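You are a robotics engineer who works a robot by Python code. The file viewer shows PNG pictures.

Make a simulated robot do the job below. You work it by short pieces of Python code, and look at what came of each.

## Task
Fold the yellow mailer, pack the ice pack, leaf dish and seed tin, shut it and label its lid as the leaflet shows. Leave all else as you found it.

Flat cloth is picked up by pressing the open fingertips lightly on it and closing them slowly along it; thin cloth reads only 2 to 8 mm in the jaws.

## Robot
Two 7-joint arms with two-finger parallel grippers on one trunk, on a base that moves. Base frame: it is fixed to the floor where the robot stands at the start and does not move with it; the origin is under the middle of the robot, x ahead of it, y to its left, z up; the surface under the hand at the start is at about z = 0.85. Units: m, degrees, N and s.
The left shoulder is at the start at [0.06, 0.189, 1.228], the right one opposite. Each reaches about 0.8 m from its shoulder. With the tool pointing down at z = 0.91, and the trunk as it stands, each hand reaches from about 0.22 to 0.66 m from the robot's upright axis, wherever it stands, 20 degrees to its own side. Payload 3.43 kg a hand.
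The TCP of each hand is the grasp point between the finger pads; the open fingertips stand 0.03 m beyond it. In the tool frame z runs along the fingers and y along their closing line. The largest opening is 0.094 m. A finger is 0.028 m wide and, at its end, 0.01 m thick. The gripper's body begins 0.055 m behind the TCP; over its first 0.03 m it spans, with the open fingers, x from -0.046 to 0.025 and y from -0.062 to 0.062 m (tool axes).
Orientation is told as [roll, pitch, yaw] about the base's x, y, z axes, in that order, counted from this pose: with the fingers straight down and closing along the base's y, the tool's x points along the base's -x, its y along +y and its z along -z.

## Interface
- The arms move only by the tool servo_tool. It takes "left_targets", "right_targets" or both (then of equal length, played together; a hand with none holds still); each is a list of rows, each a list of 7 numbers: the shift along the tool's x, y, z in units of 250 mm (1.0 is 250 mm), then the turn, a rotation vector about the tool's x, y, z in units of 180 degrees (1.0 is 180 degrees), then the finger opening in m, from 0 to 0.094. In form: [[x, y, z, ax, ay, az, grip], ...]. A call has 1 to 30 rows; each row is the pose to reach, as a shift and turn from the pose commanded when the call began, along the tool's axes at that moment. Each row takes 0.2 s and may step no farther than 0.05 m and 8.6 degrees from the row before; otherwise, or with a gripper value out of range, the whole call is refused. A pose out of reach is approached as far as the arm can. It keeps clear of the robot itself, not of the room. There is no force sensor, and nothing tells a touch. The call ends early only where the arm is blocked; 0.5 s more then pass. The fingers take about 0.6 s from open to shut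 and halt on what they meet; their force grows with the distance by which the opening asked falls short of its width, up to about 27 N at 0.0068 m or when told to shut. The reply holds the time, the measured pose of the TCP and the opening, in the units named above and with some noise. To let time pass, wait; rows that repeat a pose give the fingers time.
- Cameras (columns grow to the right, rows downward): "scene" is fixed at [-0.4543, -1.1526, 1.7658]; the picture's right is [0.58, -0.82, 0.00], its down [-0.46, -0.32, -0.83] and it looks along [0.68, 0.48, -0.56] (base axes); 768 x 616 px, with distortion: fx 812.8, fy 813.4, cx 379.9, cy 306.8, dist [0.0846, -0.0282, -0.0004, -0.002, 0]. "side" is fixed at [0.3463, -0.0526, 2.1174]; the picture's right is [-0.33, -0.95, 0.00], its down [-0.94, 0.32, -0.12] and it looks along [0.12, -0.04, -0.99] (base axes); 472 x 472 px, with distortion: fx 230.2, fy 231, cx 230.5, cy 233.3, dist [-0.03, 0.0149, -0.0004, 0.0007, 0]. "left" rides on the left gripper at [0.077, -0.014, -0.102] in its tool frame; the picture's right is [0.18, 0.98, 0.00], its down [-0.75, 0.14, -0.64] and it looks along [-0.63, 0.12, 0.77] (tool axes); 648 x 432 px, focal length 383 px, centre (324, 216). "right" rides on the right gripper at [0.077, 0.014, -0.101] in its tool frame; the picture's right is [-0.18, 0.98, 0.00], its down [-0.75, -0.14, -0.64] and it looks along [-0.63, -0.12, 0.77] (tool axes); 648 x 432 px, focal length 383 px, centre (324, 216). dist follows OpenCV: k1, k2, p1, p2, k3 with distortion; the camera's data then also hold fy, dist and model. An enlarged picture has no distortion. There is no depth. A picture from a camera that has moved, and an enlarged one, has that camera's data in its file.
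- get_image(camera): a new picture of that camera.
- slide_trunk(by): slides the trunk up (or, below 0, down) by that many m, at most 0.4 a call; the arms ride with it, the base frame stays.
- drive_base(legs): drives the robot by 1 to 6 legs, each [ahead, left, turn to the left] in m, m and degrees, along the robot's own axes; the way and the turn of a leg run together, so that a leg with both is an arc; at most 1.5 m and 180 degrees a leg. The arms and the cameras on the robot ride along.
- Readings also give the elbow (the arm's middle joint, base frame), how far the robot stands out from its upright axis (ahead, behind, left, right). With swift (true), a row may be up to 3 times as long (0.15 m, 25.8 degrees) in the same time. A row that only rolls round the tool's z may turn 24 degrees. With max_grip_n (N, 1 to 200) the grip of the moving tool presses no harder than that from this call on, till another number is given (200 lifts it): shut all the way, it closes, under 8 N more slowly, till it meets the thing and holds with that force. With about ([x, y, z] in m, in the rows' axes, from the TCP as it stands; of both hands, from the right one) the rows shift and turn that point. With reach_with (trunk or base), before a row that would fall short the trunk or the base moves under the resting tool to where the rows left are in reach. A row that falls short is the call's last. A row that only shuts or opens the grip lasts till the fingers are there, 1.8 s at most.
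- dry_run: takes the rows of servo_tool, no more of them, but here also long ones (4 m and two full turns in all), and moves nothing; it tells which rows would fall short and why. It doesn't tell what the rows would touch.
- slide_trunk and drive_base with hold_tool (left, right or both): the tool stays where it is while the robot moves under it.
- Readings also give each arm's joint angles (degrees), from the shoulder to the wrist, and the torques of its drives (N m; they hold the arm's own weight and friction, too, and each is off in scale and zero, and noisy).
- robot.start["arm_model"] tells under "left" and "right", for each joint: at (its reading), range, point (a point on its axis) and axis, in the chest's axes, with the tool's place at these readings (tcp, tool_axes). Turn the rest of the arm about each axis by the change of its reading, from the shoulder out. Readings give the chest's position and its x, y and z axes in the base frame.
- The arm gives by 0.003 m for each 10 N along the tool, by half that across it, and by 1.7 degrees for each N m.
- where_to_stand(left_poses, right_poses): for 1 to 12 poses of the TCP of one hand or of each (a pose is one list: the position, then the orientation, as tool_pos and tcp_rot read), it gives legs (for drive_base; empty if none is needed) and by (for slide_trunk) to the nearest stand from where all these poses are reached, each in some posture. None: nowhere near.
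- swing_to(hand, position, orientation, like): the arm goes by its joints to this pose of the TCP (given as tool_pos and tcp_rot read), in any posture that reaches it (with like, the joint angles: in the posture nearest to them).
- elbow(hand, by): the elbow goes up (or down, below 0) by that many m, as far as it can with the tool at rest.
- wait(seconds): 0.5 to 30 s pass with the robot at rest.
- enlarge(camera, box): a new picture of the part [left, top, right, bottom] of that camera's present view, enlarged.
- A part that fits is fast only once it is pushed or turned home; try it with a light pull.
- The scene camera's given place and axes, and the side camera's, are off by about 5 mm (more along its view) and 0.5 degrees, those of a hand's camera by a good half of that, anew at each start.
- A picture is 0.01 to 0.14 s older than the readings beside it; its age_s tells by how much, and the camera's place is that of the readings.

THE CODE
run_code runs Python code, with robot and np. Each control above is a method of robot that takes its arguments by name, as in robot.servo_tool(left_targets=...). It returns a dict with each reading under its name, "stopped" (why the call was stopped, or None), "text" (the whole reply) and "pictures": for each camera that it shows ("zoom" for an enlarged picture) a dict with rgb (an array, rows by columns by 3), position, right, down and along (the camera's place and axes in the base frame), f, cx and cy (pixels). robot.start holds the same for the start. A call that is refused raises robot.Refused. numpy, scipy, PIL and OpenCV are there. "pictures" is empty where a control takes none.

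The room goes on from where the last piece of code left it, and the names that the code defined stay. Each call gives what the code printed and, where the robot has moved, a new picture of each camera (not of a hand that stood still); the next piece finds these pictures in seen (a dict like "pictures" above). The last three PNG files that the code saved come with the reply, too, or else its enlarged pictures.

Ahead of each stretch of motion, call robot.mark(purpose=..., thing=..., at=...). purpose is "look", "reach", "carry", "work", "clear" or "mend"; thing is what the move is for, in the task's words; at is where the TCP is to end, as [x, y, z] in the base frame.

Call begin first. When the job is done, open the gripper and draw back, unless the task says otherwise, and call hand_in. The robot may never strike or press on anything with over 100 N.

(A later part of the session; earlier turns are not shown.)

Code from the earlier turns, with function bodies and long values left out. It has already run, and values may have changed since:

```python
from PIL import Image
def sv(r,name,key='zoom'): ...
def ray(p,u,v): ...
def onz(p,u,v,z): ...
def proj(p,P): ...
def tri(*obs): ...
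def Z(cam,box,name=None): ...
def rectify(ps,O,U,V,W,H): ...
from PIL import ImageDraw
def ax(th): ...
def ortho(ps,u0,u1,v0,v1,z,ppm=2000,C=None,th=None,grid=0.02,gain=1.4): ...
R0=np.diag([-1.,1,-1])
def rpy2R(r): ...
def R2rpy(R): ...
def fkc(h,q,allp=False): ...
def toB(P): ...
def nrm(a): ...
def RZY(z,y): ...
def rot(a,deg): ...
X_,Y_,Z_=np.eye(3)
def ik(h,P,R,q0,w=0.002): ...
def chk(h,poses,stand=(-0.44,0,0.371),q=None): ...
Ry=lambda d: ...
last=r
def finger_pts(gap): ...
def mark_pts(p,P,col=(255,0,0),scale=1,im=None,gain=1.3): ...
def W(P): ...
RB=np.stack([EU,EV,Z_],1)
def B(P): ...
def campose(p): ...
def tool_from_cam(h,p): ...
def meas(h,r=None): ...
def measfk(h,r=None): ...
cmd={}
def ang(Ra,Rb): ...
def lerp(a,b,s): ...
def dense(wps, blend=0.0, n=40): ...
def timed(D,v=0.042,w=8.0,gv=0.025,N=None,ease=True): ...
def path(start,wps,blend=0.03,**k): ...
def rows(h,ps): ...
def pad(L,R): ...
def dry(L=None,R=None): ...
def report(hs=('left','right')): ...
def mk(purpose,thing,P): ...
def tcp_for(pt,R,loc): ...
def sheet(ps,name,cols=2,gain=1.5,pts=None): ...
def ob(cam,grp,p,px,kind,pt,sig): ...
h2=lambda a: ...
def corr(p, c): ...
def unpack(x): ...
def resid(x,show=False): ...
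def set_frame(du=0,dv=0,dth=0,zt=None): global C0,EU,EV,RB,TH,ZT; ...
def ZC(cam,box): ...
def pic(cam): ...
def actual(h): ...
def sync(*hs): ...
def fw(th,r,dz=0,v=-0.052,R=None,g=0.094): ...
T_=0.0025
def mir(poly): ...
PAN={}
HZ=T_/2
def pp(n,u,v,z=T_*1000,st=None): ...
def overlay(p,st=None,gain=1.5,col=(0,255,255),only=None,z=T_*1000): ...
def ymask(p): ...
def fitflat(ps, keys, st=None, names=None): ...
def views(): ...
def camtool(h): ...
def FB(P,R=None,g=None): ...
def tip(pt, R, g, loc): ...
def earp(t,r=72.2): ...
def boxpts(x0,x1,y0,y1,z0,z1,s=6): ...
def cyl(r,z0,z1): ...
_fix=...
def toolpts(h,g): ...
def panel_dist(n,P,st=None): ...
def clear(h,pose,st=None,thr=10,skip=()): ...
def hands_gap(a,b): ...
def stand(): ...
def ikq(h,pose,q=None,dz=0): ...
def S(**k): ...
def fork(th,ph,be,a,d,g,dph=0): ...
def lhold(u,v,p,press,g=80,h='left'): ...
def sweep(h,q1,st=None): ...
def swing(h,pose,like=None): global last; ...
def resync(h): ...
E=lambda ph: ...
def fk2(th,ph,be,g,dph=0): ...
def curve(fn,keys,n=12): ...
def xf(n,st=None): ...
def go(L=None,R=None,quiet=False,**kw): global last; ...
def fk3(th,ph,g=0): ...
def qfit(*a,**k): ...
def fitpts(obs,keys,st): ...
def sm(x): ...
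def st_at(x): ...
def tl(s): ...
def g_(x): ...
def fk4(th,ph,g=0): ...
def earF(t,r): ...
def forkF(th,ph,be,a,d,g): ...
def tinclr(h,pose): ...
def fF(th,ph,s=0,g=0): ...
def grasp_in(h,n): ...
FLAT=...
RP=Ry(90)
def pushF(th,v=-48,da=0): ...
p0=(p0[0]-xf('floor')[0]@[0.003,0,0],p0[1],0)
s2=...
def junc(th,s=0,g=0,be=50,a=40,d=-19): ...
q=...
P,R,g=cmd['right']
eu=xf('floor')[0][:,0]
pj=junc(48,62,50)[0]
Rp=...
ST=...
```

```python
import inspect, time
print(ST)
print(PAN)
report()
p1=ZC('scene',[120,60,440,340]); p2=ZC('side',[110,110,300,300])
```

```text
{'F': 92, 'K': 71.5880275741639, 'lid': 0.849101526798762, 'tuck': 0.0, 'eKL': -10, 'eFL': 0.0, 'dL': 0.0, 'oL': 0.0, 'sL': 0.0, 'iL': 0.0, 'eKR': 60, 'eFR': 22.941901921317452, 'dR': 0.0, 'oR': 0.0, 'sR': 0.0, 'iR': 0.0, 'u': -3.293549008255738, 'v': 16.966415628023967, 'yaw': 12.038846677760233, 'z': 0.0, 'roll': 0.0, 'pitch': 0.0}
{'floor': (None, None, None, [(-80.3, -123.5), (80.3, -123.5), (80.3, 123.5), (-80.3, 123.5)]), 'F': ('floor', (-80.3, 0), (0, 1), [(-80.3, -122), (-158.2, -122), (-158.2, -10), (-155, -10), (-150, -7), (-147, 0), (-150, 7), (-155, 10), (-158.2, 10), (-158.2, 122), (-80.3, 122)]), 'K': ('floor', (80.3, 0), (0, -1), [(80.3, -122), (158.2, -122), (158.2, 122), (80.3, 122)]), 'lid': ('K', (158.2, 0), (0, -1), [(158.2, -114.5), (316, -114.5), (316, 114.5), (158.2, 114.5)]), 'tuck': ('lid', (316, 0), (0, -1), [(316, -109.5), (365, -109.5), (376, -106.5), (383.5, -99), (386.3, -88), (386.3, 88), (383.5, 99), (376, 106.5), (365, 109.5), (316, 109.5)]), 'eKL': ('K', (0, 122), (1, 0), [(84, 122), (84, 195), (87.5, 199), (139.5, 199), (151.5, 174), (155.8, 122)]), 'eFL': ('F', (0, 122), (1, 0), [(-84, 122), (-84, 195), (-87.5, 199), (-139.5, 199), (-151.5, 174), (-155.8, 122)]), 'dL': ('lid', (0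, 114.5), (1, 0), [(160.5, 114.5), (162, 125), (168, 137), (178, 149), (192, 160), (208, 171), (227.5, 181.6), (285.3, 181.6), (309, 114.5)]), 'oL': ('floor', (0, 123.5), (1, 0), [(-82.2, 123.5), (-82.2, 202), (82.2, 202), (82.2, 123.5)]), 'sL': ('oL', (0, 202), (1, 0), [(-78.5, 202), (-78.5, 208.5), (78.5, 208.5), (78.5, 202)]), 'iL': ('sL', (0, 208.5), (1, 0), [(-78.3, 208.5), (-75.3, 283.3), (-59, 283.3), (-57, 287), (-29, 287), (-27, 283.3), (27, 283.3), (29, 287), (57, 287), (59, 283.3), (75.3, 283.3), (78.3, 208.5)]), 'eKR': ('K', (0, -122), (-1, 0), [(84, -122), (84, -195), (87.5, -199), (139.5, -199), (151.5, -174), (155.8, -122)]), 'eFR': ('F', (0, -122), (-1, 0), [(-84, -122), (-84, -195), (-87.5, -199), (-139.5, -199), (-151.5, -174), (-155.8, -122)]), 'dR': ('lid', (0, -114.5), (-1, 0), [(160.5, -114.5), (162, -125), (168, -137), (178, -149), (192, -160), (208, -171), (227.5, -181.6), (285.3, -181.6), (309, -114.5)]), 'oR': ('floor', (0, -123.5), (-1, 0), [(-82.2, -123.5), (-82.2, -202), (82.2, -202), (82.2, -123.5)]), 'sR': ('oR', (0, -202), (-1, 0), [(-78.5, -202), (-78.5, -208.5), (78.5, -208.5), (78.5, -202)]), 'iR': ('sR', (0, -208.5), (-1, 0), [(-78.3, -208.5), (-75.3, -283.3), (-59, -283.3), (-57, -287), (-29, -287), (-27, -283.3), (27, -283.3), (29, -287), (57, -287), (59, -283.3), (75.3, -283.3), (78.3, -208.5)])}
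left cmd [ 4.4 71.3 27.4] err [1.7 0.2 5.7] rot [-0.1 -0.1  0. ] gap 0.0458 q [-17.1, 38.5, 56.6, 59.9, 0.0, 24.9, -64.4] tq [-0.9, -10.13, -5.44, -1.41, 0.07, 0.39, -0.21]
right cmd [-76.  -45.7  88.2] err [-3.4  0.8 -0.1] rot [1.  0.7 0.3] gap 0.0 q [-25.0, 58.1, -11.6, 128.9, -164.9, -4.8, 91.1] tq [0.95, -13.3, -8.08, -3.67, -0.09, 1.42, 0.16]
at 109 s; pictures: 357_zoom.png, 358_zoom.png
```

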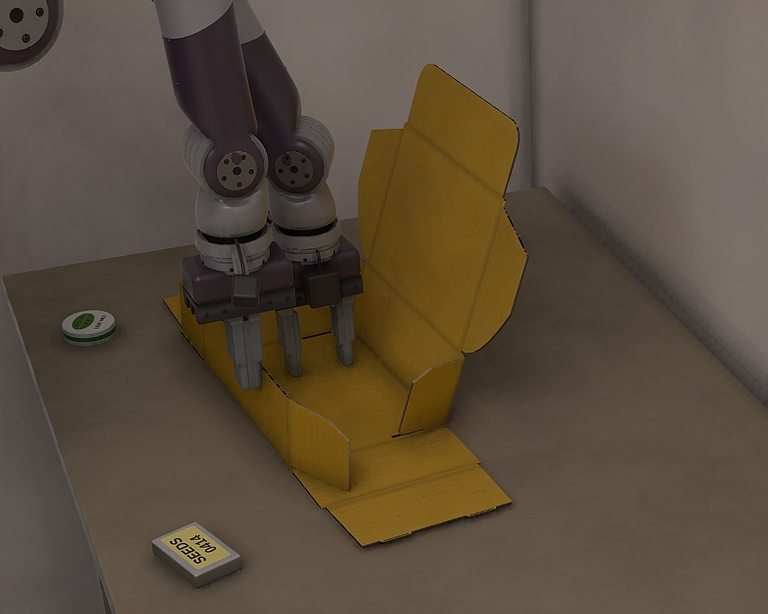

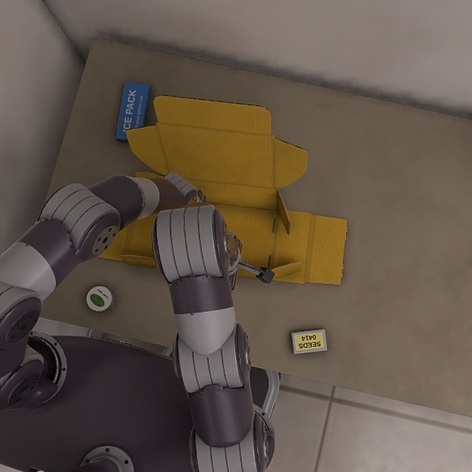

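```python
print(HZ,T_,R0)
am=robot.start['arm_model']
for h in ('left','right'):
    print(h,am[h])
print({k:(v.min(0),v.max(0)) for k,v in _fix['left'].items()})
print(last['text'])
```

```text
0.00125 0.0025 [[-1.  0.  0.]
 [ 0.  1.  0.]
 [ 0.  0. -1.]]
left {'at': [3.61, 32.8, 21.93, 93.89, 0.0, 31.36, -3.61], 'range': [[-129.0, 129.0], [-18.0, 155.0], [-26.0, 95.0], [2.0, 147.0], [-164.0, 164.0], [-115.0, 55.0], [-172.0, 172.0]], 'point': [[0.0582, 0.1885, -0.0995], [0.0581, 0.1885, 0.0005], [0.1437, 0.1939, 0.1341], [0.2929, 0.2033, 0.1977], [0.3676, 0.208, 0.142], [0.4634, 0.2141, -0.0149], [0.4635, 0.2141, -0.0849]], 'axis': [[-0.0016, -0.0003, 1.0], [-0.063, 0.998, 0.0002], [-0.063, 0.998, 0.0002], [-0.063, 0.998, 0.0002], [-0.521, -0.033, 0.8529], [-0.063, 0.998, 0.0002], [-0.002, -0.0003, 1.0]], 'slides': [False, False, False, False, False, False, False], 'tcp': [0.4638, 0.2141, -0.2199], 'tool_axes': [[-1.0, 0.0001, -0.002], [0.0, 1.0, 0.0003], [0.002, 0.0003, -1.0]]}
right {'at': [-15.26, 9.34, 23.78, 123.99, -0.02, 22.85, 15.28], 'range': [[-129.0, 129.0], [-18.0, 155.0], [-26.0, 95.0], [2.0, 147.0], [-164.0, 164.0], [-115.0, 55.0], [-172.0, 172.0]], 'point': [[0.0582, -0.1892, -0.0996], [0.0581, -0.1892, 0.0004], [0.0827, -0.1824, 0.1571], [0.1942, -0.152, 0.2713], [0.2576, -0.1347, 0.2052], [0.3269, -0.1158, 0.0358], [0.3271, -0.1158, -0.0342]], 'axis': [[0.0016, 0.0003, -1.0], [-0.2633, 0.9647, -0.0001], [-0.2633, 0.9647, -0.0001], [-0.2633, 0.9647, -0.0001], [0.3766, 0.1026, -0.9207], [-0.2636, 0.9646, -0.0003], [0.0022, 0.0003, -1.0]], 'slides': [False, False, False, False, False, False, False], 'tcp': [0.3273, -0.1158, -0.1692], 'tool_axes': [[-1.0, -0.0001, -0.0022], [-0.0001, 1.0, 0.0003], [0.0022, 0.0003, -1.0]]}
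{'body': (array([ -46.,  -50., -105.]), array([ 25.,  50., -55.])), 'wrist': (array([ -47.8138,  -47.9464, -245.    ]), array([  48.    ,   47.9534, -108.    ])), 'cam': (array([  35.,  -30., -130.]), array([ 97.,   8., -88.]))}
t: 109.4
left_tool_pos: [0.7471, 0.0534, 0.8831]
left_tcp_rot: [0.1, -0.1, -118.8]
left_finger_gap: 0.0458
left_joint angles: [-17.1, 38.5, 56.6, 59.9, 0.0, 24.9, -64.4]
left_joint torques: [-0.9, -10.13, -5.44, -1.41, 0.07, 0.39, -0.21]
left_elbow: [0.6589, 0.1737, 1.3218]
right_tool_pos: [0.6085, 0.0128, 0.9381]
right_tcp_rot: [0.5, -1.1, 61.7]
right_finger_gap: 0.0
right_joint angles: [-25.0, 58.1, -11.6, 128.9, -164.9, -4.8, 91.1]
right_joint torques: [0.95, -13.3, -8.08, -3.67, -0.09, 1.42, 0.16]
right_elbow: [0.5532, 0.0184, 1.4119]
right joints allow a turn about the tool's z of: [200.0, -100.0]
trunk travel left (down, up): [-0.81, 0.18]
robot x, y, heading: [0.3523, 0.2643, -37.3]
stands out: [0.494, 0.251, 0.271, 0.276]
chest position: [0.3516, 0.2648, 1.2434]
chest axes: [[0.7964, -0.6048, -0.0006], [0.6048, 0.7964, 0.0], [0.0005, -0.0003, 1.0]]
at 109 s; pictures: none, as the robot has not moved
```

```python
def wallgrip(th,v,be,g,dep=24,h='left',dth=0,st=None,s=0):
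    # grip on the front wall's top edge; be>0 leans the hand toward its own side; camera toward its own side
    st=dict(ST if st is None else st);st['F']=th;Rn,t=xf('F',st);b=np.radians(be);sg=1 if h=='left' else -1
    P=pp('F',-158.2+dep,v,1.25,st)
    z=Rn@np.array([np.cos(b),-sg*np.sin(b),0]);R=RZY(z,sg*Rn[:,2])
    R=rot(Rn[:,1],dth)@R
    return (P-R[:,2]*(0.03+s/1000),R,g/1000),st
def track(h,poses,q=None,w=0.02,pr=True):
    A=RB.T@np.array(last['chest axes']).T;q=np.array(last[h+'_joint angles']) if q is None else np.array(q,float);out=[]
    for P,R,g in poses:
        q,e=ik(h,A.T@(P-stand()),A.T@R,q,w);out.append((q,e))
        if pr: print(np.round(q).astype(int),round(e,1))
    return out
p,st=wallgrip(90,50,0,40);print(np.round(p[1],2),np.round(cmd['left'][1],2))
for be in (0,15,30,45):
  for v in (20,70):
    print('be',be,'v',v)
    ps=[wallgrip(th,v,be,40)[0] for th in (90,80,70,60,50,42)]
    o=track('left',[lerp(cmd['left'],ps[0],s) for s in (.33,.66)]+ps,pr=False)[2:]
    for th,(q,e),p in zip((90,80,70,60,50,42),o,ps):
        print('  ',th,np.round(q).astype(int),round(e,1),'wrist',np.round((p[0]-p[1][:,2]*0.205)*1000))
```

```text
[[-0.21  0.98  0.  ]
 [ 0.98  0.21  0.  ]
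 [ 0.    0.   -1.  ]] [[-0.15  0.99  0.  ]
 [ 0.99  0.15  0.  ]
 [ 0.    0.   -1.  ]]
be 0 v 20
   90 [-30  18  64  78   0  20 -48] 0.0 wrist [-86.  20. 290.]
   80 [-36   3  85  70 -26  17 -17] 0.0 wrist [-135.    9.  286.]
   70 [-44  -3  94  70 -64  18  28] 0.1 wrist [-183.   -1.  273.]
   60 [-53   0  94  73 -92  27  64] 0.0 wrist [-227.  -10.  251.]
   50 [-62   7  94  72 -98  39  80] 0.0 wrist [-268.  -19.  223.]
   42 [-69  15  94  68 -97  48  86] 0.0 wrist [-296.  -25.  195.]
be 0 v 70
   90 [-23  14  67  84   0  16 -55] 0.0 wrist [-96.  69. 290.]
   80 [-29  -8  94  73 -27  15 -23] 0.0 wrist [-145.   58.  286.]
   70 [-37  -8  94  81 -91  15  49] 0.1 wrist [-193.   48.  273.]
   60 [ -47   -4   94   85 -113   28   81] 0.0 wrist [-238.   39.  251.]
   50 [ -58    5   94   84 -113   41   94] 0.0 wrist [-278.   30.  223.]
   42 [ -66   14   94   80 -108   50   99] 0.0 wrist [-306.   24.  195.]
be 15 v 20
   90 [-21   2  88  67  42  19 -96] 0.0 wrist [-99.  79. 282.]
   80 [ -27   -6   94   74   76    6 -127] 0.1 wrist [-146.   69.  278.]
   70 [-35  -7  94  82  15 -14 -61] 0.1 wrist [-193.   59.  265.]
   60 [-44  -2  94  86  30 -31 -68] 0.0 wrist [-236.   50.  245.]
   50 [-55   6  94  84  41 -46 -68] 0.0 wrist [-275.   42.  216.]
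   42 [-64  15  94  80  50 -55 -67] 0.0 wrist [-303.   36.  189.]
be 15 v 70
   90 [ -13   -5   94   70   43   20 -106] 0.0 wrist [-109.  128.  282.]
   80 [ -18  -10   94   82  104    8 -165] 0.2 wrist [-157.  118.  278.]
   70 [ -22  -13   94   84  112    5 -171] 33.0 wrist [-203.  108.  265.]
   60 [ -26  -15   94   85  114    0 -171] 67.9 wrist [-246.   99.  245.]
   50 [-46   7  94  93  29 -54 -63] 0.0 wrist [-286.   91.  216.]
   42 [-58  17  94  89  40 -64 -60] 0.0 wrist [-313.   85.  189.]
be 30 v 20
   90 [ -11    1   94   67   80   28 -143] 0.0 wrist [-111.  135.  259.]
   80 [ -15   -3   94   76  108   24 -171] 8.7 wrist [-154.  125.  255.]
   70 [ -19   -6   94   78  109   19 -171] 42.6 wrist [-197.  116.  243.]
   60 [ -23   -9   94   79  110   14 -171] 76.2 wrist [-236.  108.  224.]
   50 [ -28  -10   94   78  110    9 -171] 109.6 wrist [-272.  100.  198.]
   42 [ -32  -10   94   77  110    4 -171] 135.9 wrist [-298.   95.  173.]
be 30 v 70
   90 [  -1   -1   94   72   76   30 -149] 0.0 wrist [-121.  184.  259.]
   80 [  -4   -5   94   80   97   26 -171] 13.6 wrist [-165.  174.  255.]
   70 [  -7   -9   94   83   98   23 -171] 47.9 wrist [-207.  165.  243.]
   60 [ -11  -13   94   85   99   18 -171] 82.0 wrist [-247.  157.  224.]
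   50 [ -16  -16   94   87  100   13 -171] 116.0 wrist [-283.  149.  198.]
   42 [ -20  -17   94   87  101    9 -171] 142.9 wrist [-308.  144.  173.]
be 45 v 20
   90 [  -1    9   94   66   92   44 -164] 0.0 wrist [-121.  182.  221.]
   80 [  -4    6   94   69   97   41 -171] 24.5 wrist [-158.  174.  218.]
   70 [  -6    3   94   71   96   37 -171] 58.0 wrist [-194.  167.  208.]
   60 [ -10    0   94   73   95   33 -171] 91.2 wrist [-228.  159.  192.]
   50 [ -14   -3   94   74   95   28 -171] 123.7 wrist [-259.  153.  170.]
   42 [ -18   -5   94   74   95   23 -171] 149.2 wrist [-281.  148.  149.]
be 45 v 70
   90 [  10    9   94   67   82   45 -166] 0.0 wrist [-131.  231.  221.]
   80 [   8    6   94   71   85   43 -171] 27.4 wrist [-168.  223.  218.]
   70 [   6    2   94   73   84   40 -171] 61.6 wrist [-205.  215.  208.]
   60 [   3   -1   94   75   83   37 -171] 95.6 wrist [-239.  208.  192.]
   50 [  -1   -5   94   77   83   32 -171] 129.1 wrist [-269.  202.  170.]
   42 [  -5   -8   94   79   84   28 -171] 155.3 wrist [-291.  197.  149.]
at 109 s; pictures: none, as the robot has not moved
```

```python
print(np.round(RP,3), np.round(xf('floor')[0].T@(cmd['right'][0]-xf('floor')[1])*1000,1), np.round(xf('floor')[0].T@(cmd['left'][0]-xf('floor')[1])*1000,1))
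def TP(u,v,z,R,g): return tip((u,v,z),R,g,(0,0,30))
VR=-50
P1=path('right',[TP(-112,VR,61,RP,0),TP(-129,VR,69,RP,0),TP(-120,VR,68,RP,62)],blend=0.008,v=0.03,gv=0.03)
def hook(th,z,g):
    e=pp('F',-158.2,VR,0,S(F=th));e=xf('floor')[0].T@(e-xf('floor')[1])*1000
    return TP(e[0]-2.25+g/2,VR,z,RP,g)
P2=path(P1[-1],[TP(-117,VR,22,RP,62),hook(44,23,62),hook(55,34,54),hook(66,40,42),hook(78,40,28),hook(86,40,16)],blend=0.008,v=0.025)
dry(R=P1+P2)
for p,th in ((P1[-1],42),(TP(-117,VR,22,RP,62),42),(hook(55,34,54),55),(hook(66,40,42),66),(hook(78,40,28),78),(hook(86,40,16),86)):
    print(th,clear('right',p,S(F=th),thr=8),round(hands_gap(cmd['left'],p)))
o=track('right',(P1+P2)[::2])
```

```text
[[-0. -1.  0.]
 [-1.  0.  0.]
 [ 0.  0. -1.]] [-84.1 -46.2  88.2] [18.8 51.5 27.4]
dry 11 rows: every row is in reach
42 [] 52
42 [] 36
55 ['f+/F 3'] 22
66 ['f+/F 2'] 18
78 ['f+/F 3'] 15
86 ['f+/F 2'] 15
[ -25   58  -12  132 -163   -2   88] 2.3
[ -26   45    9  127 -163    0   88] 0.1
[ -26   49    2  130 -163    0   87] 0.1
[ -26   42   25  113 -163    0   87] 0.1
[ -25   59   -7  127 -163   -1   86] 0.7
[ -24   62  -12  127 -163   -3   85] 3.3
at 109 s; pictures: scene, side
```

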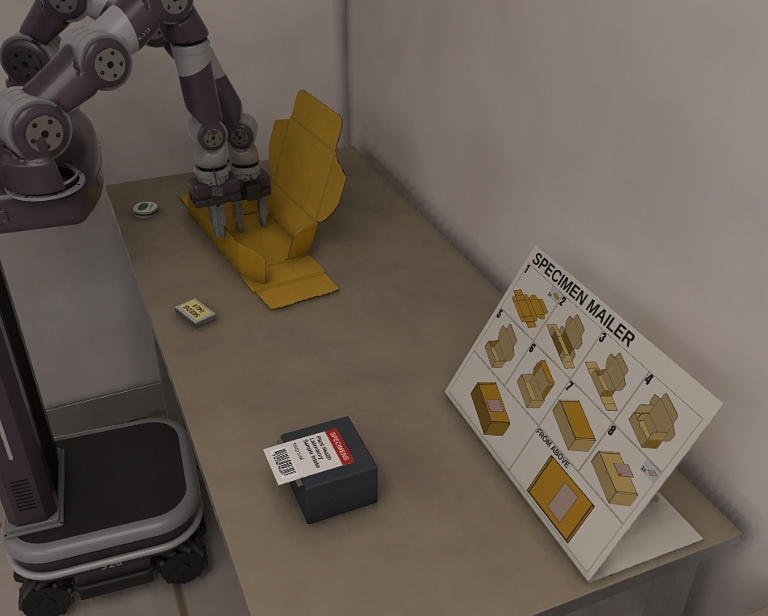

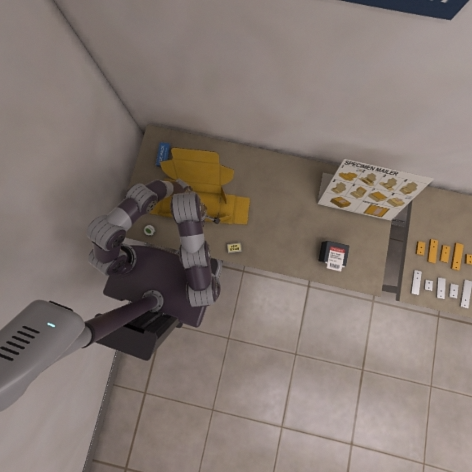

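```python
RPb=rot(X_,10)@RP; RPh=rot(X_,4)@RP
VR=-45
P1=path('right',[TP(-110,VR,62,RPh,0),TP(-128,VR,71,RPb,0),TP(-120,VR,69,RPb,62)],blend=0.008,v=0.03,gv=0.03)
def hook(th,z,g):
    e=pp('F',-158.2,VR,0,S(F=th));e=xf('floor')[0].T@(e-xf('floor')[1])*1000
    return TP(e[0]-2.25+g/2,VR,z,RPb,g)
P2=path(P1[-1],[TP(-117,VR,24,RPb,62),hook(44,24,62),hook(55,34,54),hook(66,40,42),hook(78,40,28),hook(86,40,16)],blend=0.008,v=0.025)
o=track('right',(P1+P2)[::2]+[(P2[-1][0]+[0,0,0.045],)+P2[-1][1:]])
k={'right_targets':rows('right',P1+P2+[(P2[-1][0]+[0,0,0.045],)+P2[-1][1:]])}
t=robot.dry_run(**k)['text'];print(t)
if t=='every row is in reach':
    mk('reach','yellow mailer front wall',P2[-1][0])
    go(R=P1)
    ST['F']=42
    ps=[ZC('scene',[150,170,350,330]),ZC('side',[130,130,265,265])]
    ST=fitflat(ps,['u','v','yaw','F','eFR'],names=FLAT+['F','eFR','eFL'])
    a=overlay(ps[0]);a.save('a.png');overlay(pic('right')).save('b.png');overlay(ps[1]).save('c.png')
```

```text
[ -24   44   14  118 -147   -4   71] 0.1
[ -20   20   51  101 -125  -12   43] 0.0
[ -19   21   50  101 -125  -12   44] 0.0
[ -19   23   57   92 -121  -12   39] 0.0
[ -19   29   49   93 -127  -13   45] 0.0
[ -19   33   43   94 -132  -13   49] 0.0
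[ -19   29   36  102 -140  -16   58] 0.0
every row is in reach
t 111.4 chest [-435.9   -0.5  390. ]
right cmd [-110.2  -57.2   98.5] err [-1.8 -0.2  1.8] rot [0.3 0.4 0.4] gap 0.0616 q [-19.4, 34.1, 25.9, 117.5, -98.0, -10.4, 15.3] tq [1.61, -10.86, -7.76, -2.0, -0.03, 0.29, 0.13]
fit {'u': -0.6, 'v': 17.0, 'yaw': 13.2, 'F': 78.1, 'eFR': -3.0} inliers 299 of 1156
at 111 s; pictures: scene, right, side, a.png, b.png, c.png
```

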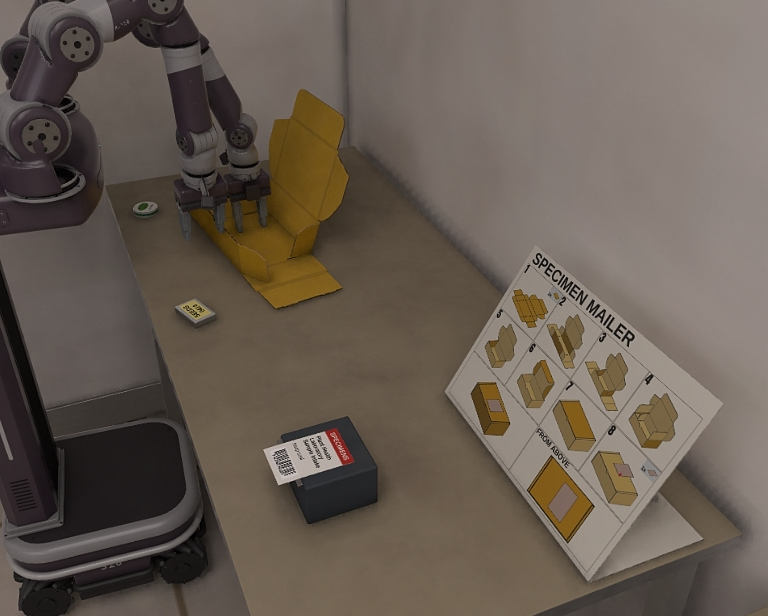

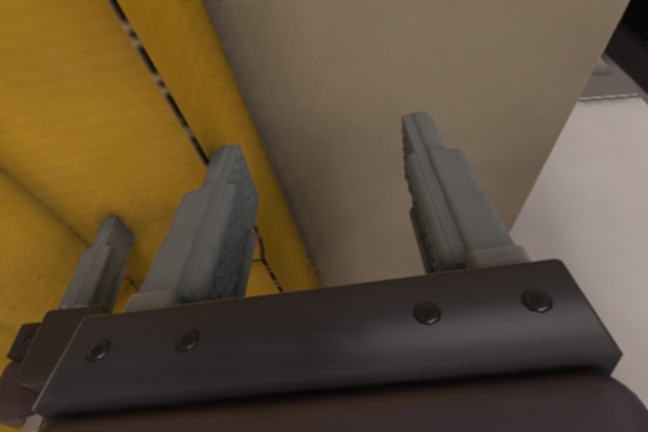

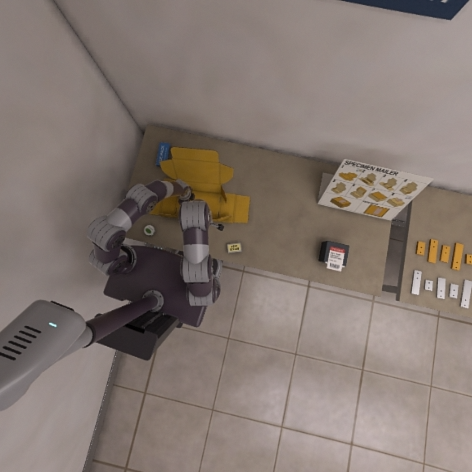

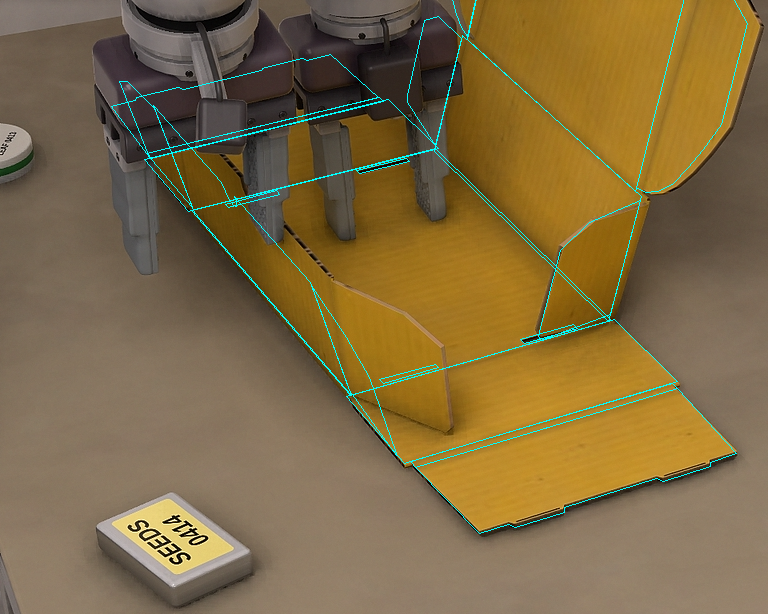

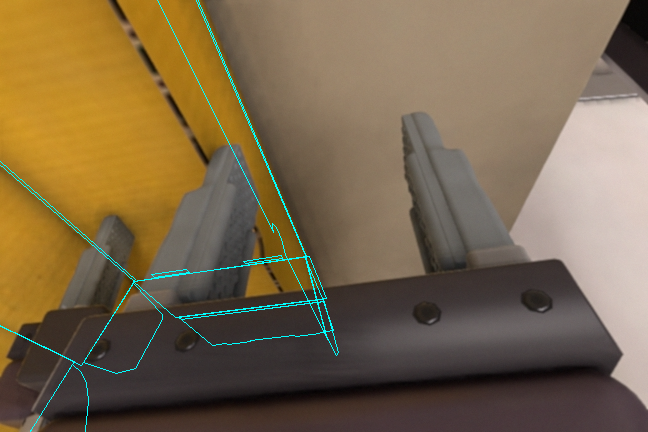

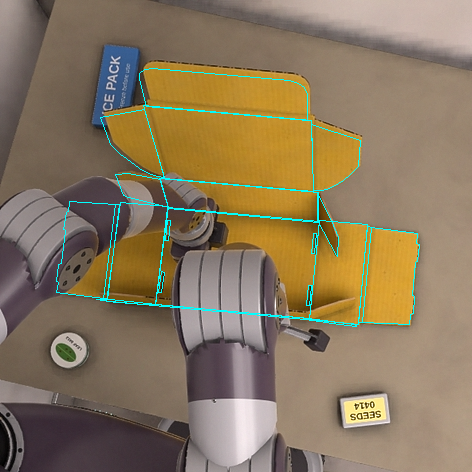

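```python
ST['F']=98;ST['eFR']=23
print([ (np.round(xf('floor')[0].T@(p[0]+p[1][:,2]*.03-xf('floor')[1])*1000).tolist(),round(p[2]*1000)) for p in P1])
Pm=path('right',[TP(-133,VR,77,RPb,24)],v=0.008,gv=0.02)
print(len(Pm))
mk('mend','yellow mailer front wall',Pm[-1][0])
go(R=Pm)
ps=[ZC('scene',[150,170,350,330]),ZC('side',[130,130,265,265])]
ST['F']=45
ST=fitflat(ps,['u','v','yaw','F','eFR','K'],names=FLAT+['F','eFR','eFL'])
overlay(ps[0]).save('a.png');overlay(pic('right')).save('b.png')
```

```text
[([-103.0, -43.0, 60.0], 0), ([-126.0, -42.0, 68.0], 1), ([-128.0, -42.0, 70.0], 26), ([-125.0, -42.0, 69.0], 52), ([-124.0, -42.0, 69.0], 62)]
3
t 112.5 chest [-435.3   -0.5  389.9]
right cmd [-118.6  -62.2  106.5] err [-0.6  2.1  0.7] rot [ 0.2  0.  -0.1] gap 0.0243 q [-19.3, 30.3, 29.4, 118.0, -96.2, -10.2, 12.8] tq [0.15, -11.08, -6.81, -0.67, -0.11, -0.16, -0.03]
fit {'u': -0.4, 'v': 16.8, 'yaw': 13.2, 'F': 45.1, 'eFR': 23.8, 'K': 68.8} inliers 481 of 1156
at 113 s; pictures: scene, right, side, a.png, b.png
```

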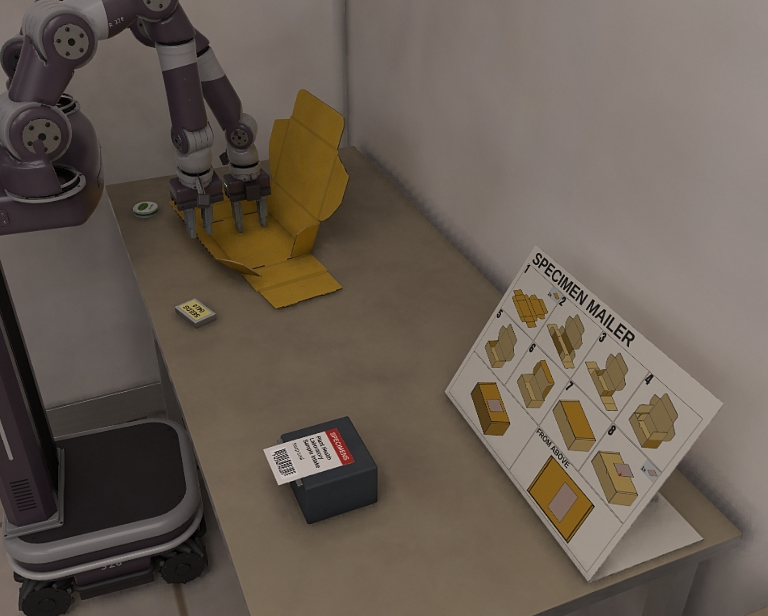

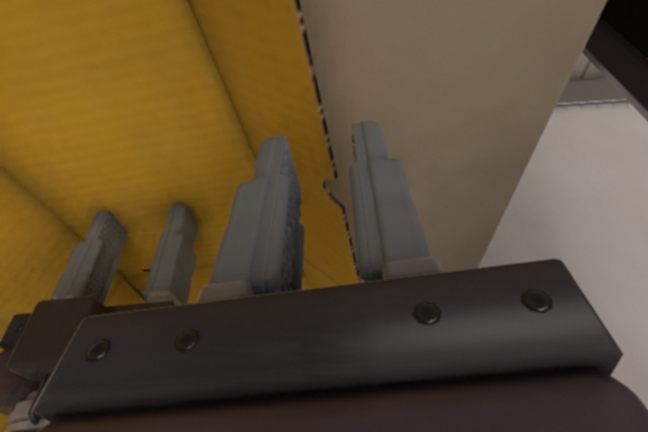

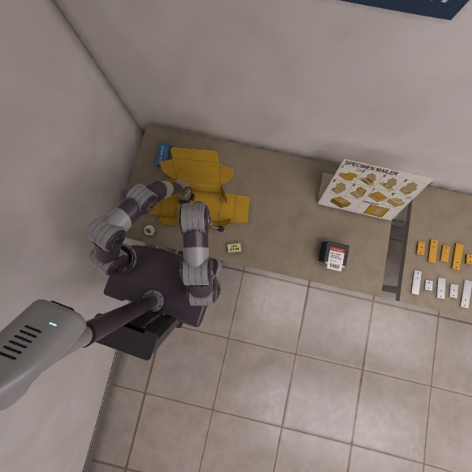

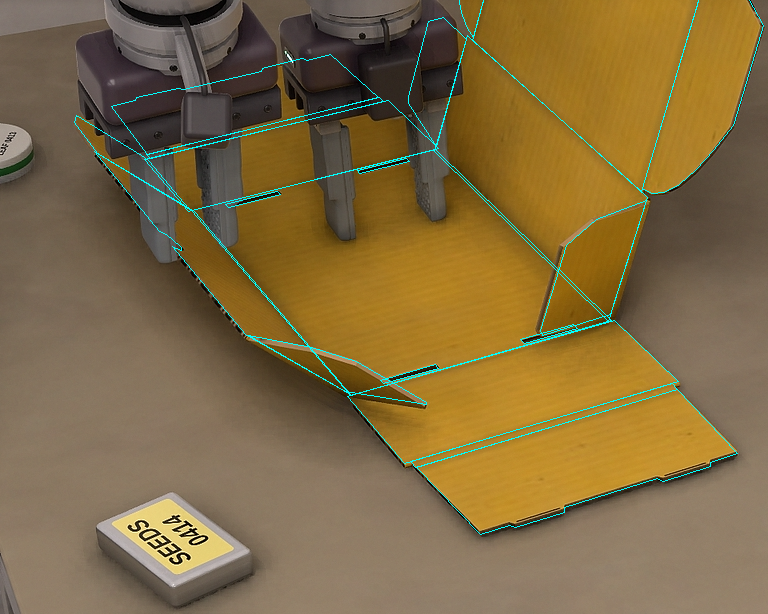

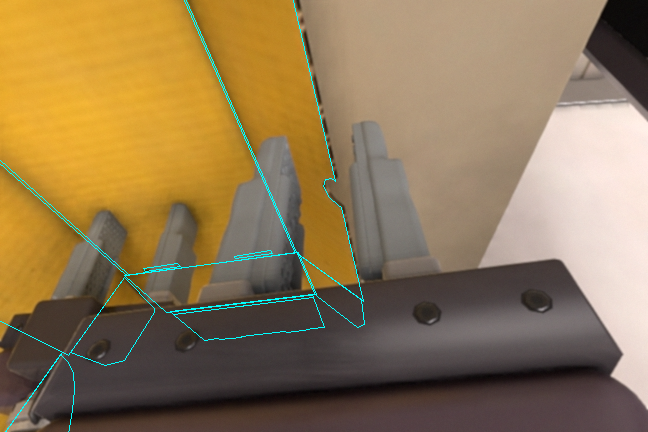

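```python
def lagg(P,g0,n=1):
    gs=[g0]*n+[p[2] for p in P];P=list(P)+[P[-1]]*n
    return [(p[0],p[1],g) for p,g in zip(P,gs)]
A=path('right',[TP(-119,VR,66,RPb,62),TP(-114,VR,26,RPb,62)],blend=0.012,v=0.028,gv=0.04,ease=False)
Bp=path(A[-1],[hook(47,27,62),hook(56,34,54),hook(66,40,40),hook(77,40,24),TP(-80.8,VR,40,RPb,10)],blend=0.008,v=0.014,gv=0.016)
Bp=lagg(Bp,0.062);Bp[-1]=(Bp[-1][0],Bp[-1][1],0.0)
print([ (np.round(xf('floor')[0].T@(p[0]+p[1][:,2]*.03-xf('floor')[1])*1000).tolist(),round(p[2]*1000)) for p in A+Bp])
mk('work','yellow mailer front wall',Bp[-1][0])
go(R=A+Bp);report(['left'])
ps=[ZC('scene',[150,170,350,330]),ZC('side',[130,130,265,265])]
ST['F']=90
ST=fitflat(ps,['u','v','yaw','K'],names=FLAT)
overlay(ps[0]).save('a.png');overlay(pic('right')).save('b.png');overlay(pic('left')).save('c.png')
print(grasp_in('right','F'))
```

```text
[([-122.0, -45.0, 67.0], 54), ([-117.0, -45.0, 47.0], 62), ([-114.0, -45.0, 26.0], 62), ([-106.0, -45.0, 28.0], 62), ([-98.0, -45.0, 37.0], 61), ([-92.0, -45.0, 40.0], 48), ([-85.0, -45.0, 40.0], 32), ([-81.0, -45.0, 40.0], 16), ([-81.0, -45.0, 40.0], 0)]
EXTRA ['stopped in row 8 (left hand): the arm was blocked; the commanded pose is now the measured one']
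left cmd [ 4.4 71.3 27.4] err [1.7 1.2 5.2] rot [-0.1 -0.   0. ] gap 0.046 q [-17.1, 37.6, 56.7, 60.5, 0.0, 25.0, -64.4] tq [0.45, -12.84, -7.72, -3.24, -0.12, 0.08, -0.23]
right cmd [-67.6 -50.6  69.5] err [-10.8  -0.8   3.8] rot [-0.2  0.4  0.8] gap 0.0184 q [-18.3, 46.8, 14.5, 115.2, -106.2, -10.4, 21.1] tq [0.16, -12.14, -6.05, -0.02, -0.16, -0.17, 0.16]
Traceback (most recent call last):
  File "code76", line 9, in <module>
    go(R=A+Bp);report(['left'])
    ~~^^^^^^^^
  File "code47", line 15, in go
    report();raise RuntimeError('stopped')
             ^^^^^^^^^^^^^^^^^^^^^^^^^^^^^
RuntimeError: stopped
at 115 s; pictures: scene, right, side
```

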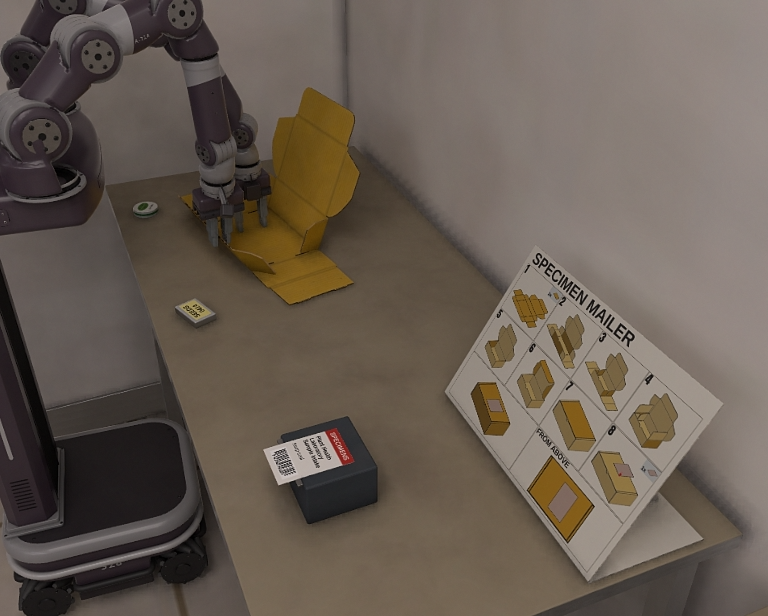

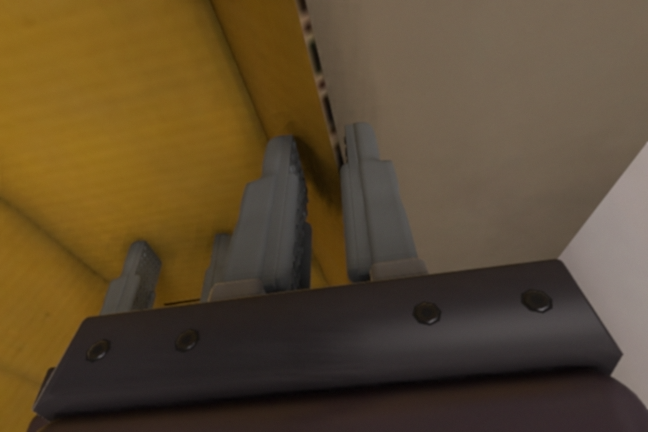

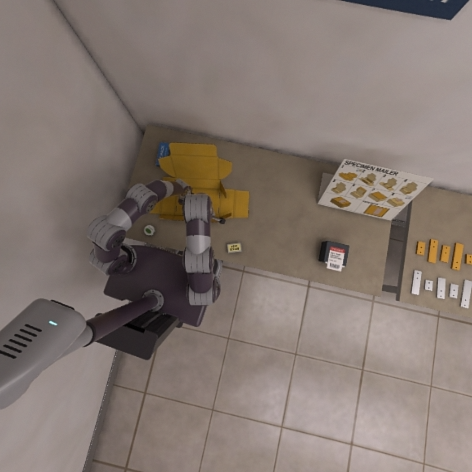

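```python
print(last['text'])
ps=[ZC('scene',[150,170,350,330]),ZC('side',[130,130,265,265])]
best=None
for y in (18,22,26):
    s,n=qfit(ps,['u','v','yaw','K'],st=S(yaw=y,u=12),names=FLAT)
    print(n,{k:round(s[k],1) for k in ('u','v','yaw','K')})
    if best is None or n>best[1]: best=(s,n)
ST=best[0];ST['F']=50
ST=fitflat(ps,['u','v','yaw','F','eFR','K','z'],names=FLAT+['F','eFR','eFL'])
pr=ZC('right',[220,60,460,300])
overlay(ps[0]).save('a.png');overlay(pr).save('b.png');overlay(pic('left')).save('c.png')
print(grasp_in('right','floor'),grasp_in('left','floor'))
```

```text
t: 114.5
left_tool_pos: [0.7477, 0.0542, 0.8826]
left_tcp_rot: [0.0, -0.1, -118.8]
left_finger_gap: 0.046
left_joint angles: [-17.1, 37.6, 56.7, 60.5, 0.0, 25.0, -64.4]
left_joint torques: [0.45, -12.84, -7.72, -3.24, -0.12, 0.08, -0.23]
left_elbow: [0.6615, 0.1726, 1.3169]
right_tool_pos: [0.6053, 0.0072, 0.9233]
right_tcp_rot: [0.4, -9.9, 66.5]
right_finger_gap: 0.0184
right_joint angles: [-18.3, 46.8, 14.5, 115.2, -106.2, -10.4, 21.1]
right_joint torques: [0.16, -12.14, -6.05, -0.02, -0.16, -0.17, 0.16]
right_elbow: [0.5438, -0.0074, 1.3943]
right joints allow a turn about the tool's z of: [160.0, -250.0]
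trunk travel left (down, up): [-0.812, 0.178]
robot x, y, heading: [0.3523, 0.2642, -37.3]
stands out: [0.494, 0.251, 0.271, 0.272]
chest position: [0.3539, 0.2642, 1.2387]
chest axes: [[0.7965, -0.6046, -0.0016], [0.6046, 0.7965, -0.0001], [0.0013, -0.0009, 1.0]]
stopped in row 8 (left hand): the arm was blocked; the commanded pose is now the measured one
346 {'u': 15.4, 'v': 23.1, 'yaw': 15.8, 'K': 66.8}
346 {'u': 15.4, 'v': 23.1, 'yaw': 15.8, 'K': 66.8}
344 {'u': 15.3, 'v': 23.0, 'yaw': 15.8, 'K': 66.8}
fit {'u': 15.5, 'v': 22.8, 'yaw': 15.8, 'F': 76.8, 'eFR': -3.6, 'K': 66.9, 'z': 0.6} inliers 397 of 1156
(array([-112.8508,  -41.1145,   43.4449]), array([[-0.0307, -0.9995, -0.0025],
       [-0.984 ,  0.0298,  0.1754],
       [-0.1753,  0.0078, -0.9845]])) (array([ 2.1737, 49.3828,  2.4794]), array([[ 0.1238,  0.9923,  0.0013],
       [ 0.9923, -0.1238, -0.002 ],
       [-0.0018,  0.0015, -1.    ]]))
at 115 s; pictures: a.png, b.png, c.png
```

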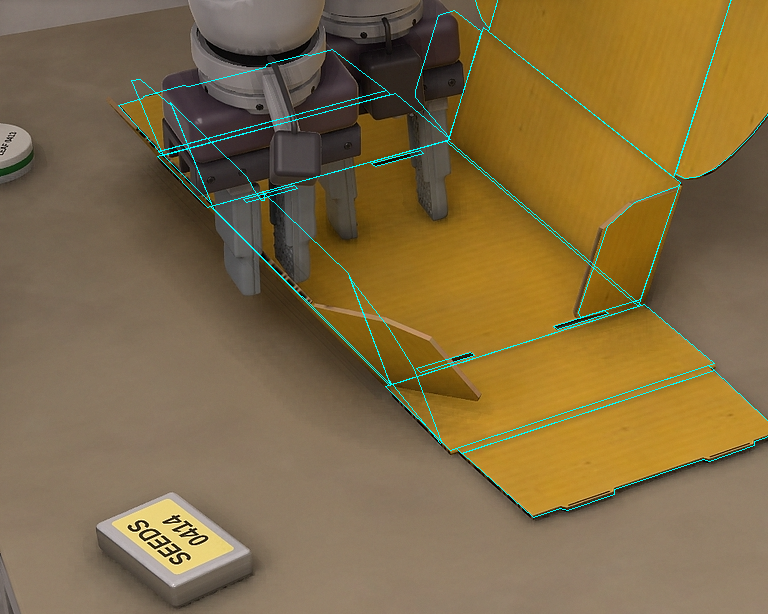

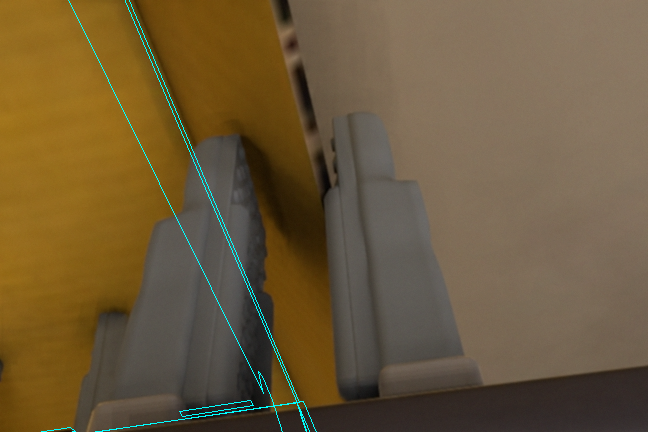

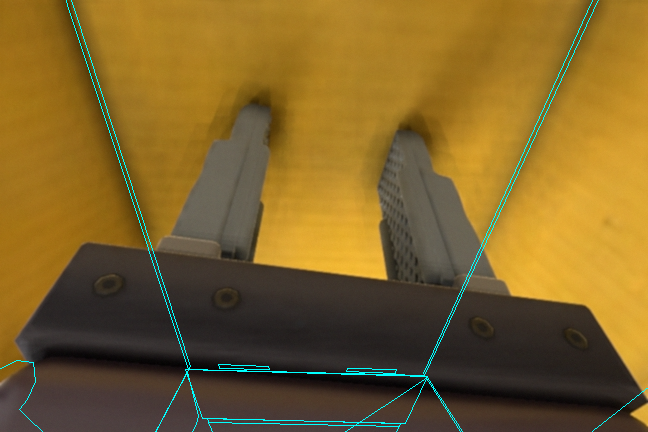

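```python
resync('left');resync('right')
cmd['right']=(cmd['right'][0],cmd['right'][1],0.016)
ST['F']=60.5;ST['eFR']=24;ST['z']=0.0
from scipy.optimize import minimize
LO,LS,LI,LT=78.5,6.5,74.8,78.5
def chain(q):
    a=np.cumsum(q);d=np.stack([np.cos(a),np.sin(a)],1)
    H1=d[0]*LO;H2=H1+d[1]*LS
    return np.array([[0,0],H1,H2,H2+d[2]*LI,H2+d[2]*LT])
def fingers2(C,tau,g):
    t=np.radians(tau);b=np.array([np.sin(t),np.cos(t)]);e=np.array([-np.cos(t),np.sin(t)])
    prof=[(0,0),(10,0),(10,25),(15,25),(15,85),(-2.25,85),(-2.25,17),(0,17)]
    return [np.array([C+s*e*(g/2+y)+b*z for y,z in prof]) for s in (1,-1)]
def segd(p,a,b):
    ab=b-a;s=np.clip((p-a)@ab/(ab@ab),0,1);d=p-a-s*ab;return np.hypot(*d),s,d
def contacts(P,F):
    out=[]
    for k,f in enumerate(F):
        for j in (0,1,3,6):
            for i in range(3):
                d,s,n=segd(f[j],P[i],P[i+1])
                if d<1.25 and 0<s<1: out.append((1.25-d,(i,s),(k,j,j,0),n/d,1.3 if j in (0,6) else 0.6))
        for i in (1,2,3):
            best=min(((segd(P[i],f[j],f[(j+1)%8]),j) for j in range(8)),key=lambda x:x[0][0]);(d,s,n),j=best
            if d<1.25: out.append((1.25-d,(i-1,1.0),(k,j,(j+1)%8,s),-n/d,1.3 if j>=5 else 0.6))
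    ear=np.array([-3.25,73.5])
    for i in (1,2):
        d,s,n=segd(ear,P[i],P[i+1])
        if d<2.5: out.append((2.5-d,(i,s),None,n/d,0.3))
    if P[4][0]<-7.5 and P[4][1]<1.25: out.append((min(1.25-P[4][1],-7.5-P[4][0]),(3,1.0),None,np.array([0,1.]),0.3))
    return out
def sim(poses,q0=(0,0,0),mus=1.0,keep=0.45,ear=0.10,show=8,z0=None):
    q=np.radians(np.array(q0,float));rest=q.copy();K=270.;kc=12.;Fp=fingers2(*poses[0]);log=[]
    for it,ps in enumerate(poses):
        F=fingers2(*ps);P0=chain(q);qs=q.copy()
        lag=[(c,kc*c[0]) for c in contacts(P0,Fp)]
        for rep in range(3):
            def En(x):
                x=qs+x/[100,100,100];P=chain(x);r=np.where(keep*x>rest,keep*x,rest)
                e=(K/2*np.where(keep*x>rest,(1-keep)*x**2+rest**2*(1-1/keep),(x-rest)**2)).sum()
                e+=ear*1000*max(0,x[0]-0.5)**2/2/1.07+1e5*max(0,x[0]-np.radians(91))**2+1e5*min(0,x[0])**2
                e+=sum(kc/2*c[0]**2 for c in contacts(P,F))
                if P[3][0]>-6.5 and x.sum()>4: e+=kc/2*(P[3][0]+6.5)**2
                for (pen,(i,s),fk,n,mu),N in lag:
                    dp=(P[i]*(1-s)+P[i+1]*s)-(P0[i]*(1-s)+P0[i+1]*s)
                    if fk: k,a,b,w=fk;dp=dp-((F[k][a]-Fp[k][a])*(1-w)+(F[k][b]-Fp[k][b])*w)
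                    e+=mu*(mus if fk else 1)*N*np.sqrt((dp[0]*n[1]-dp[1]*n[0])**2+0.02**2)
                return e
            x=minimize(En,(q-qs)*100,method='BFGS',options=dict(maxiter=25,gtol=1e-3)).x;q=qs+x/100
            cs=contacts(chain(q),F);lag=[(c,kc*c[0]) for c in cs]
        rest=np.maximum(rest,keep*q);Fp=F
        log.append((q.copy(),ps,[(c[2][:2] if c[2] else 'fix',c[1][0],round(c[1][1],2),round(kc*c[0],1)) for c in cs]))
        if it%show==0 or it==len(poses)-1: print(it,np.round(ps[0]),round(ps[1]),round(ps[2]),'q',np.round(np.degrees(q)),'g',round(np.degrees(q.sum())),log[-1][2])
    return log
def draw2(log,n=14,name='a.png'):
    im=Image.new('RGB',(7*230,2*330),'white');d=ImageDraw.Draw(im)
    for k,i in enumerate(np.linspace(0,len(log)-1,n).astype(int)):
        q,ps,_=log[i];sc=0.85;o=np.array([(k%7)*230+70,(k//7)*330+290]);f=lambda P:[tuple(o+p*[sc,-sc]) for p in P]
        d.line(f(np.array([[-70,0],[0,0]])),fill='gray');d.line(f(np.array([[-3.25,3],[-3.25,74]])),fill='red');d.line(f(chain(q)),fill='orange',width=2)
        for F in fingers2(*ps): d.polygon(f(F),outline='black')
    im.save(name)
def upose(al,psi,r,tau,g,corner):
    # tip centre for the upper finger's corner (0 pad side, 10 back) on the inner wall at r from the spine
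    q=np.radians([al,psi/2,psi/2]);P=chain(q);ga=q.sum();dv=np.array([np.cos(ga),np.sin(ga)]);n=np.array([dv[1],-dv[0]])
    t=np.radians(tau);e=np.array([-np.cos(t),np.sin(t)])
    return P[2]+dv*r+n*1.25-e*(g/2+corner),tau,g
def chord(al,psi,r,tau):
    q=np.radians([al,psi/2,psi/2]);P=chain(q);C,_,_=upose(al,psi,r,tau,0,0);t=np.radians(tau);e=np.array([-np.cos(t),np.sin(t)])
    n=np.array([np.sin(q[0]),-np.cos(q[0])]);g=(C@n-1.25)/(e@n)
    return C-e*g/2,tau,g
def epose(al,psi,dep,tau,g=0):
    P=chain(np.radians([al,psi/2,psi/2]));t=np.radians(tau);b=np.array([np.sin(t),np.cos(t)]);e=np.array([-np.cos(t),np.sin(t)])
    return P[3]-e*(g/2+10+1.25)-b*dep,tau,g
KEY=[epose(0,0,10,42),epose(10,10,10,42),epose(20,20,10,42),epose(28,27,6,42),upose(38,30,58,42,0,10),upose(52,36,42,42,0,10),upose(68,46,34,42,10,10),upose(80,56,32,42,24,10),
 chord(87,68,27,42),chord(88,90,31,38),chord(88,115,36,28),chord(88,140,41,17),chord(89,160,45,8),chord(89,174,46,2)]
for k in KEY: print(np.round(k[0],1),k[1],round(k[2],1))
def dens2(KEY,step=0.7):
    out=[]
    for a,b in zip(KEY,KEY[1:]):
        n=int(np.ceil(max(np.linalg.norm(a[0]-b[0])+abs(a[2]-b[2])/2,abs(a[1]-b[1]))/step))
        out+=[(a[0]+(b[0]-a[0])*s,a[1]+(b[1]-a[1])*s,a[2]+(b[2]-a[2])*s) for s in np.arange(n)/n]
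    return out+[KEY[-1]]
print(len(dens2(KEY)))
t0=time.time();lg=sim(dens2(KEY)[:60],show=10);print(time.time()-t0)
```

```text
[161.5 -15. ] 42 0
[155.5  25.9] 42 0
[138.4  63.2] 42 0
[121.4  90.4] 42 0
[ 96.1 100.1] 42 0
[ 60.7 103.2] 42 0
[ 27.8 100.8] 42 10
[ 5.8 91.9] 42 24
[-9.1 83.8] 42 37.9
[-14.7  71.5] 38 45.5
[-16.7  58.8] 28 44.4
[-14.5  46. ] 17 35.9
[-10.2  36.5] 8 24.4
[-5.1 33.2] 2 13.8
501
0 [161. -15.] 42 0 q [0. 0. 0.] g 0 [((0, 1), 2, 1.0, np.float64(0.0))]
10 [160.  -8.] 42 0 q [2. 1. 1.] g 4 [((0, 1), 2, 1.0, np.float64(0.1))]
20 [159.  -1.] 42 0 q [4. 2. 2.] g 7 [((0, 1), 2, 1.0, np.float64(0.2))]
30 [159.   5.] 42 0 q [2. 1. 1.] g 4 [((0, 7), 2, 1.0, np.float64(0.0)), ((1, 7), 2, 1.0, np.float64(0.0))]
40 [158.  12.] 42 0 q [3. 3. 3.] g 8 [((0, 7), 2, 1.0, np.float64(0.5)), ((1, 7), 2, 1.0, np.float64(0.5))]
50 [157.  19.] 42 0 q [5. 3. 3.] g 11 [((0, 7), 2, 1.0, np.float64(0.1)), ((1, 7), 2, 1.0, np.float64(0.1))]
59 [156.  25.] 42 0 q [7. 4. 3.] g 14 [((0, 7), 2, 1.0, np.float64(0.0)), ((1, 7), 2, 1.0, np.float64(0.0))]
8.551292419433594
at 115 s; pictures: none, as the robot has not moved
```

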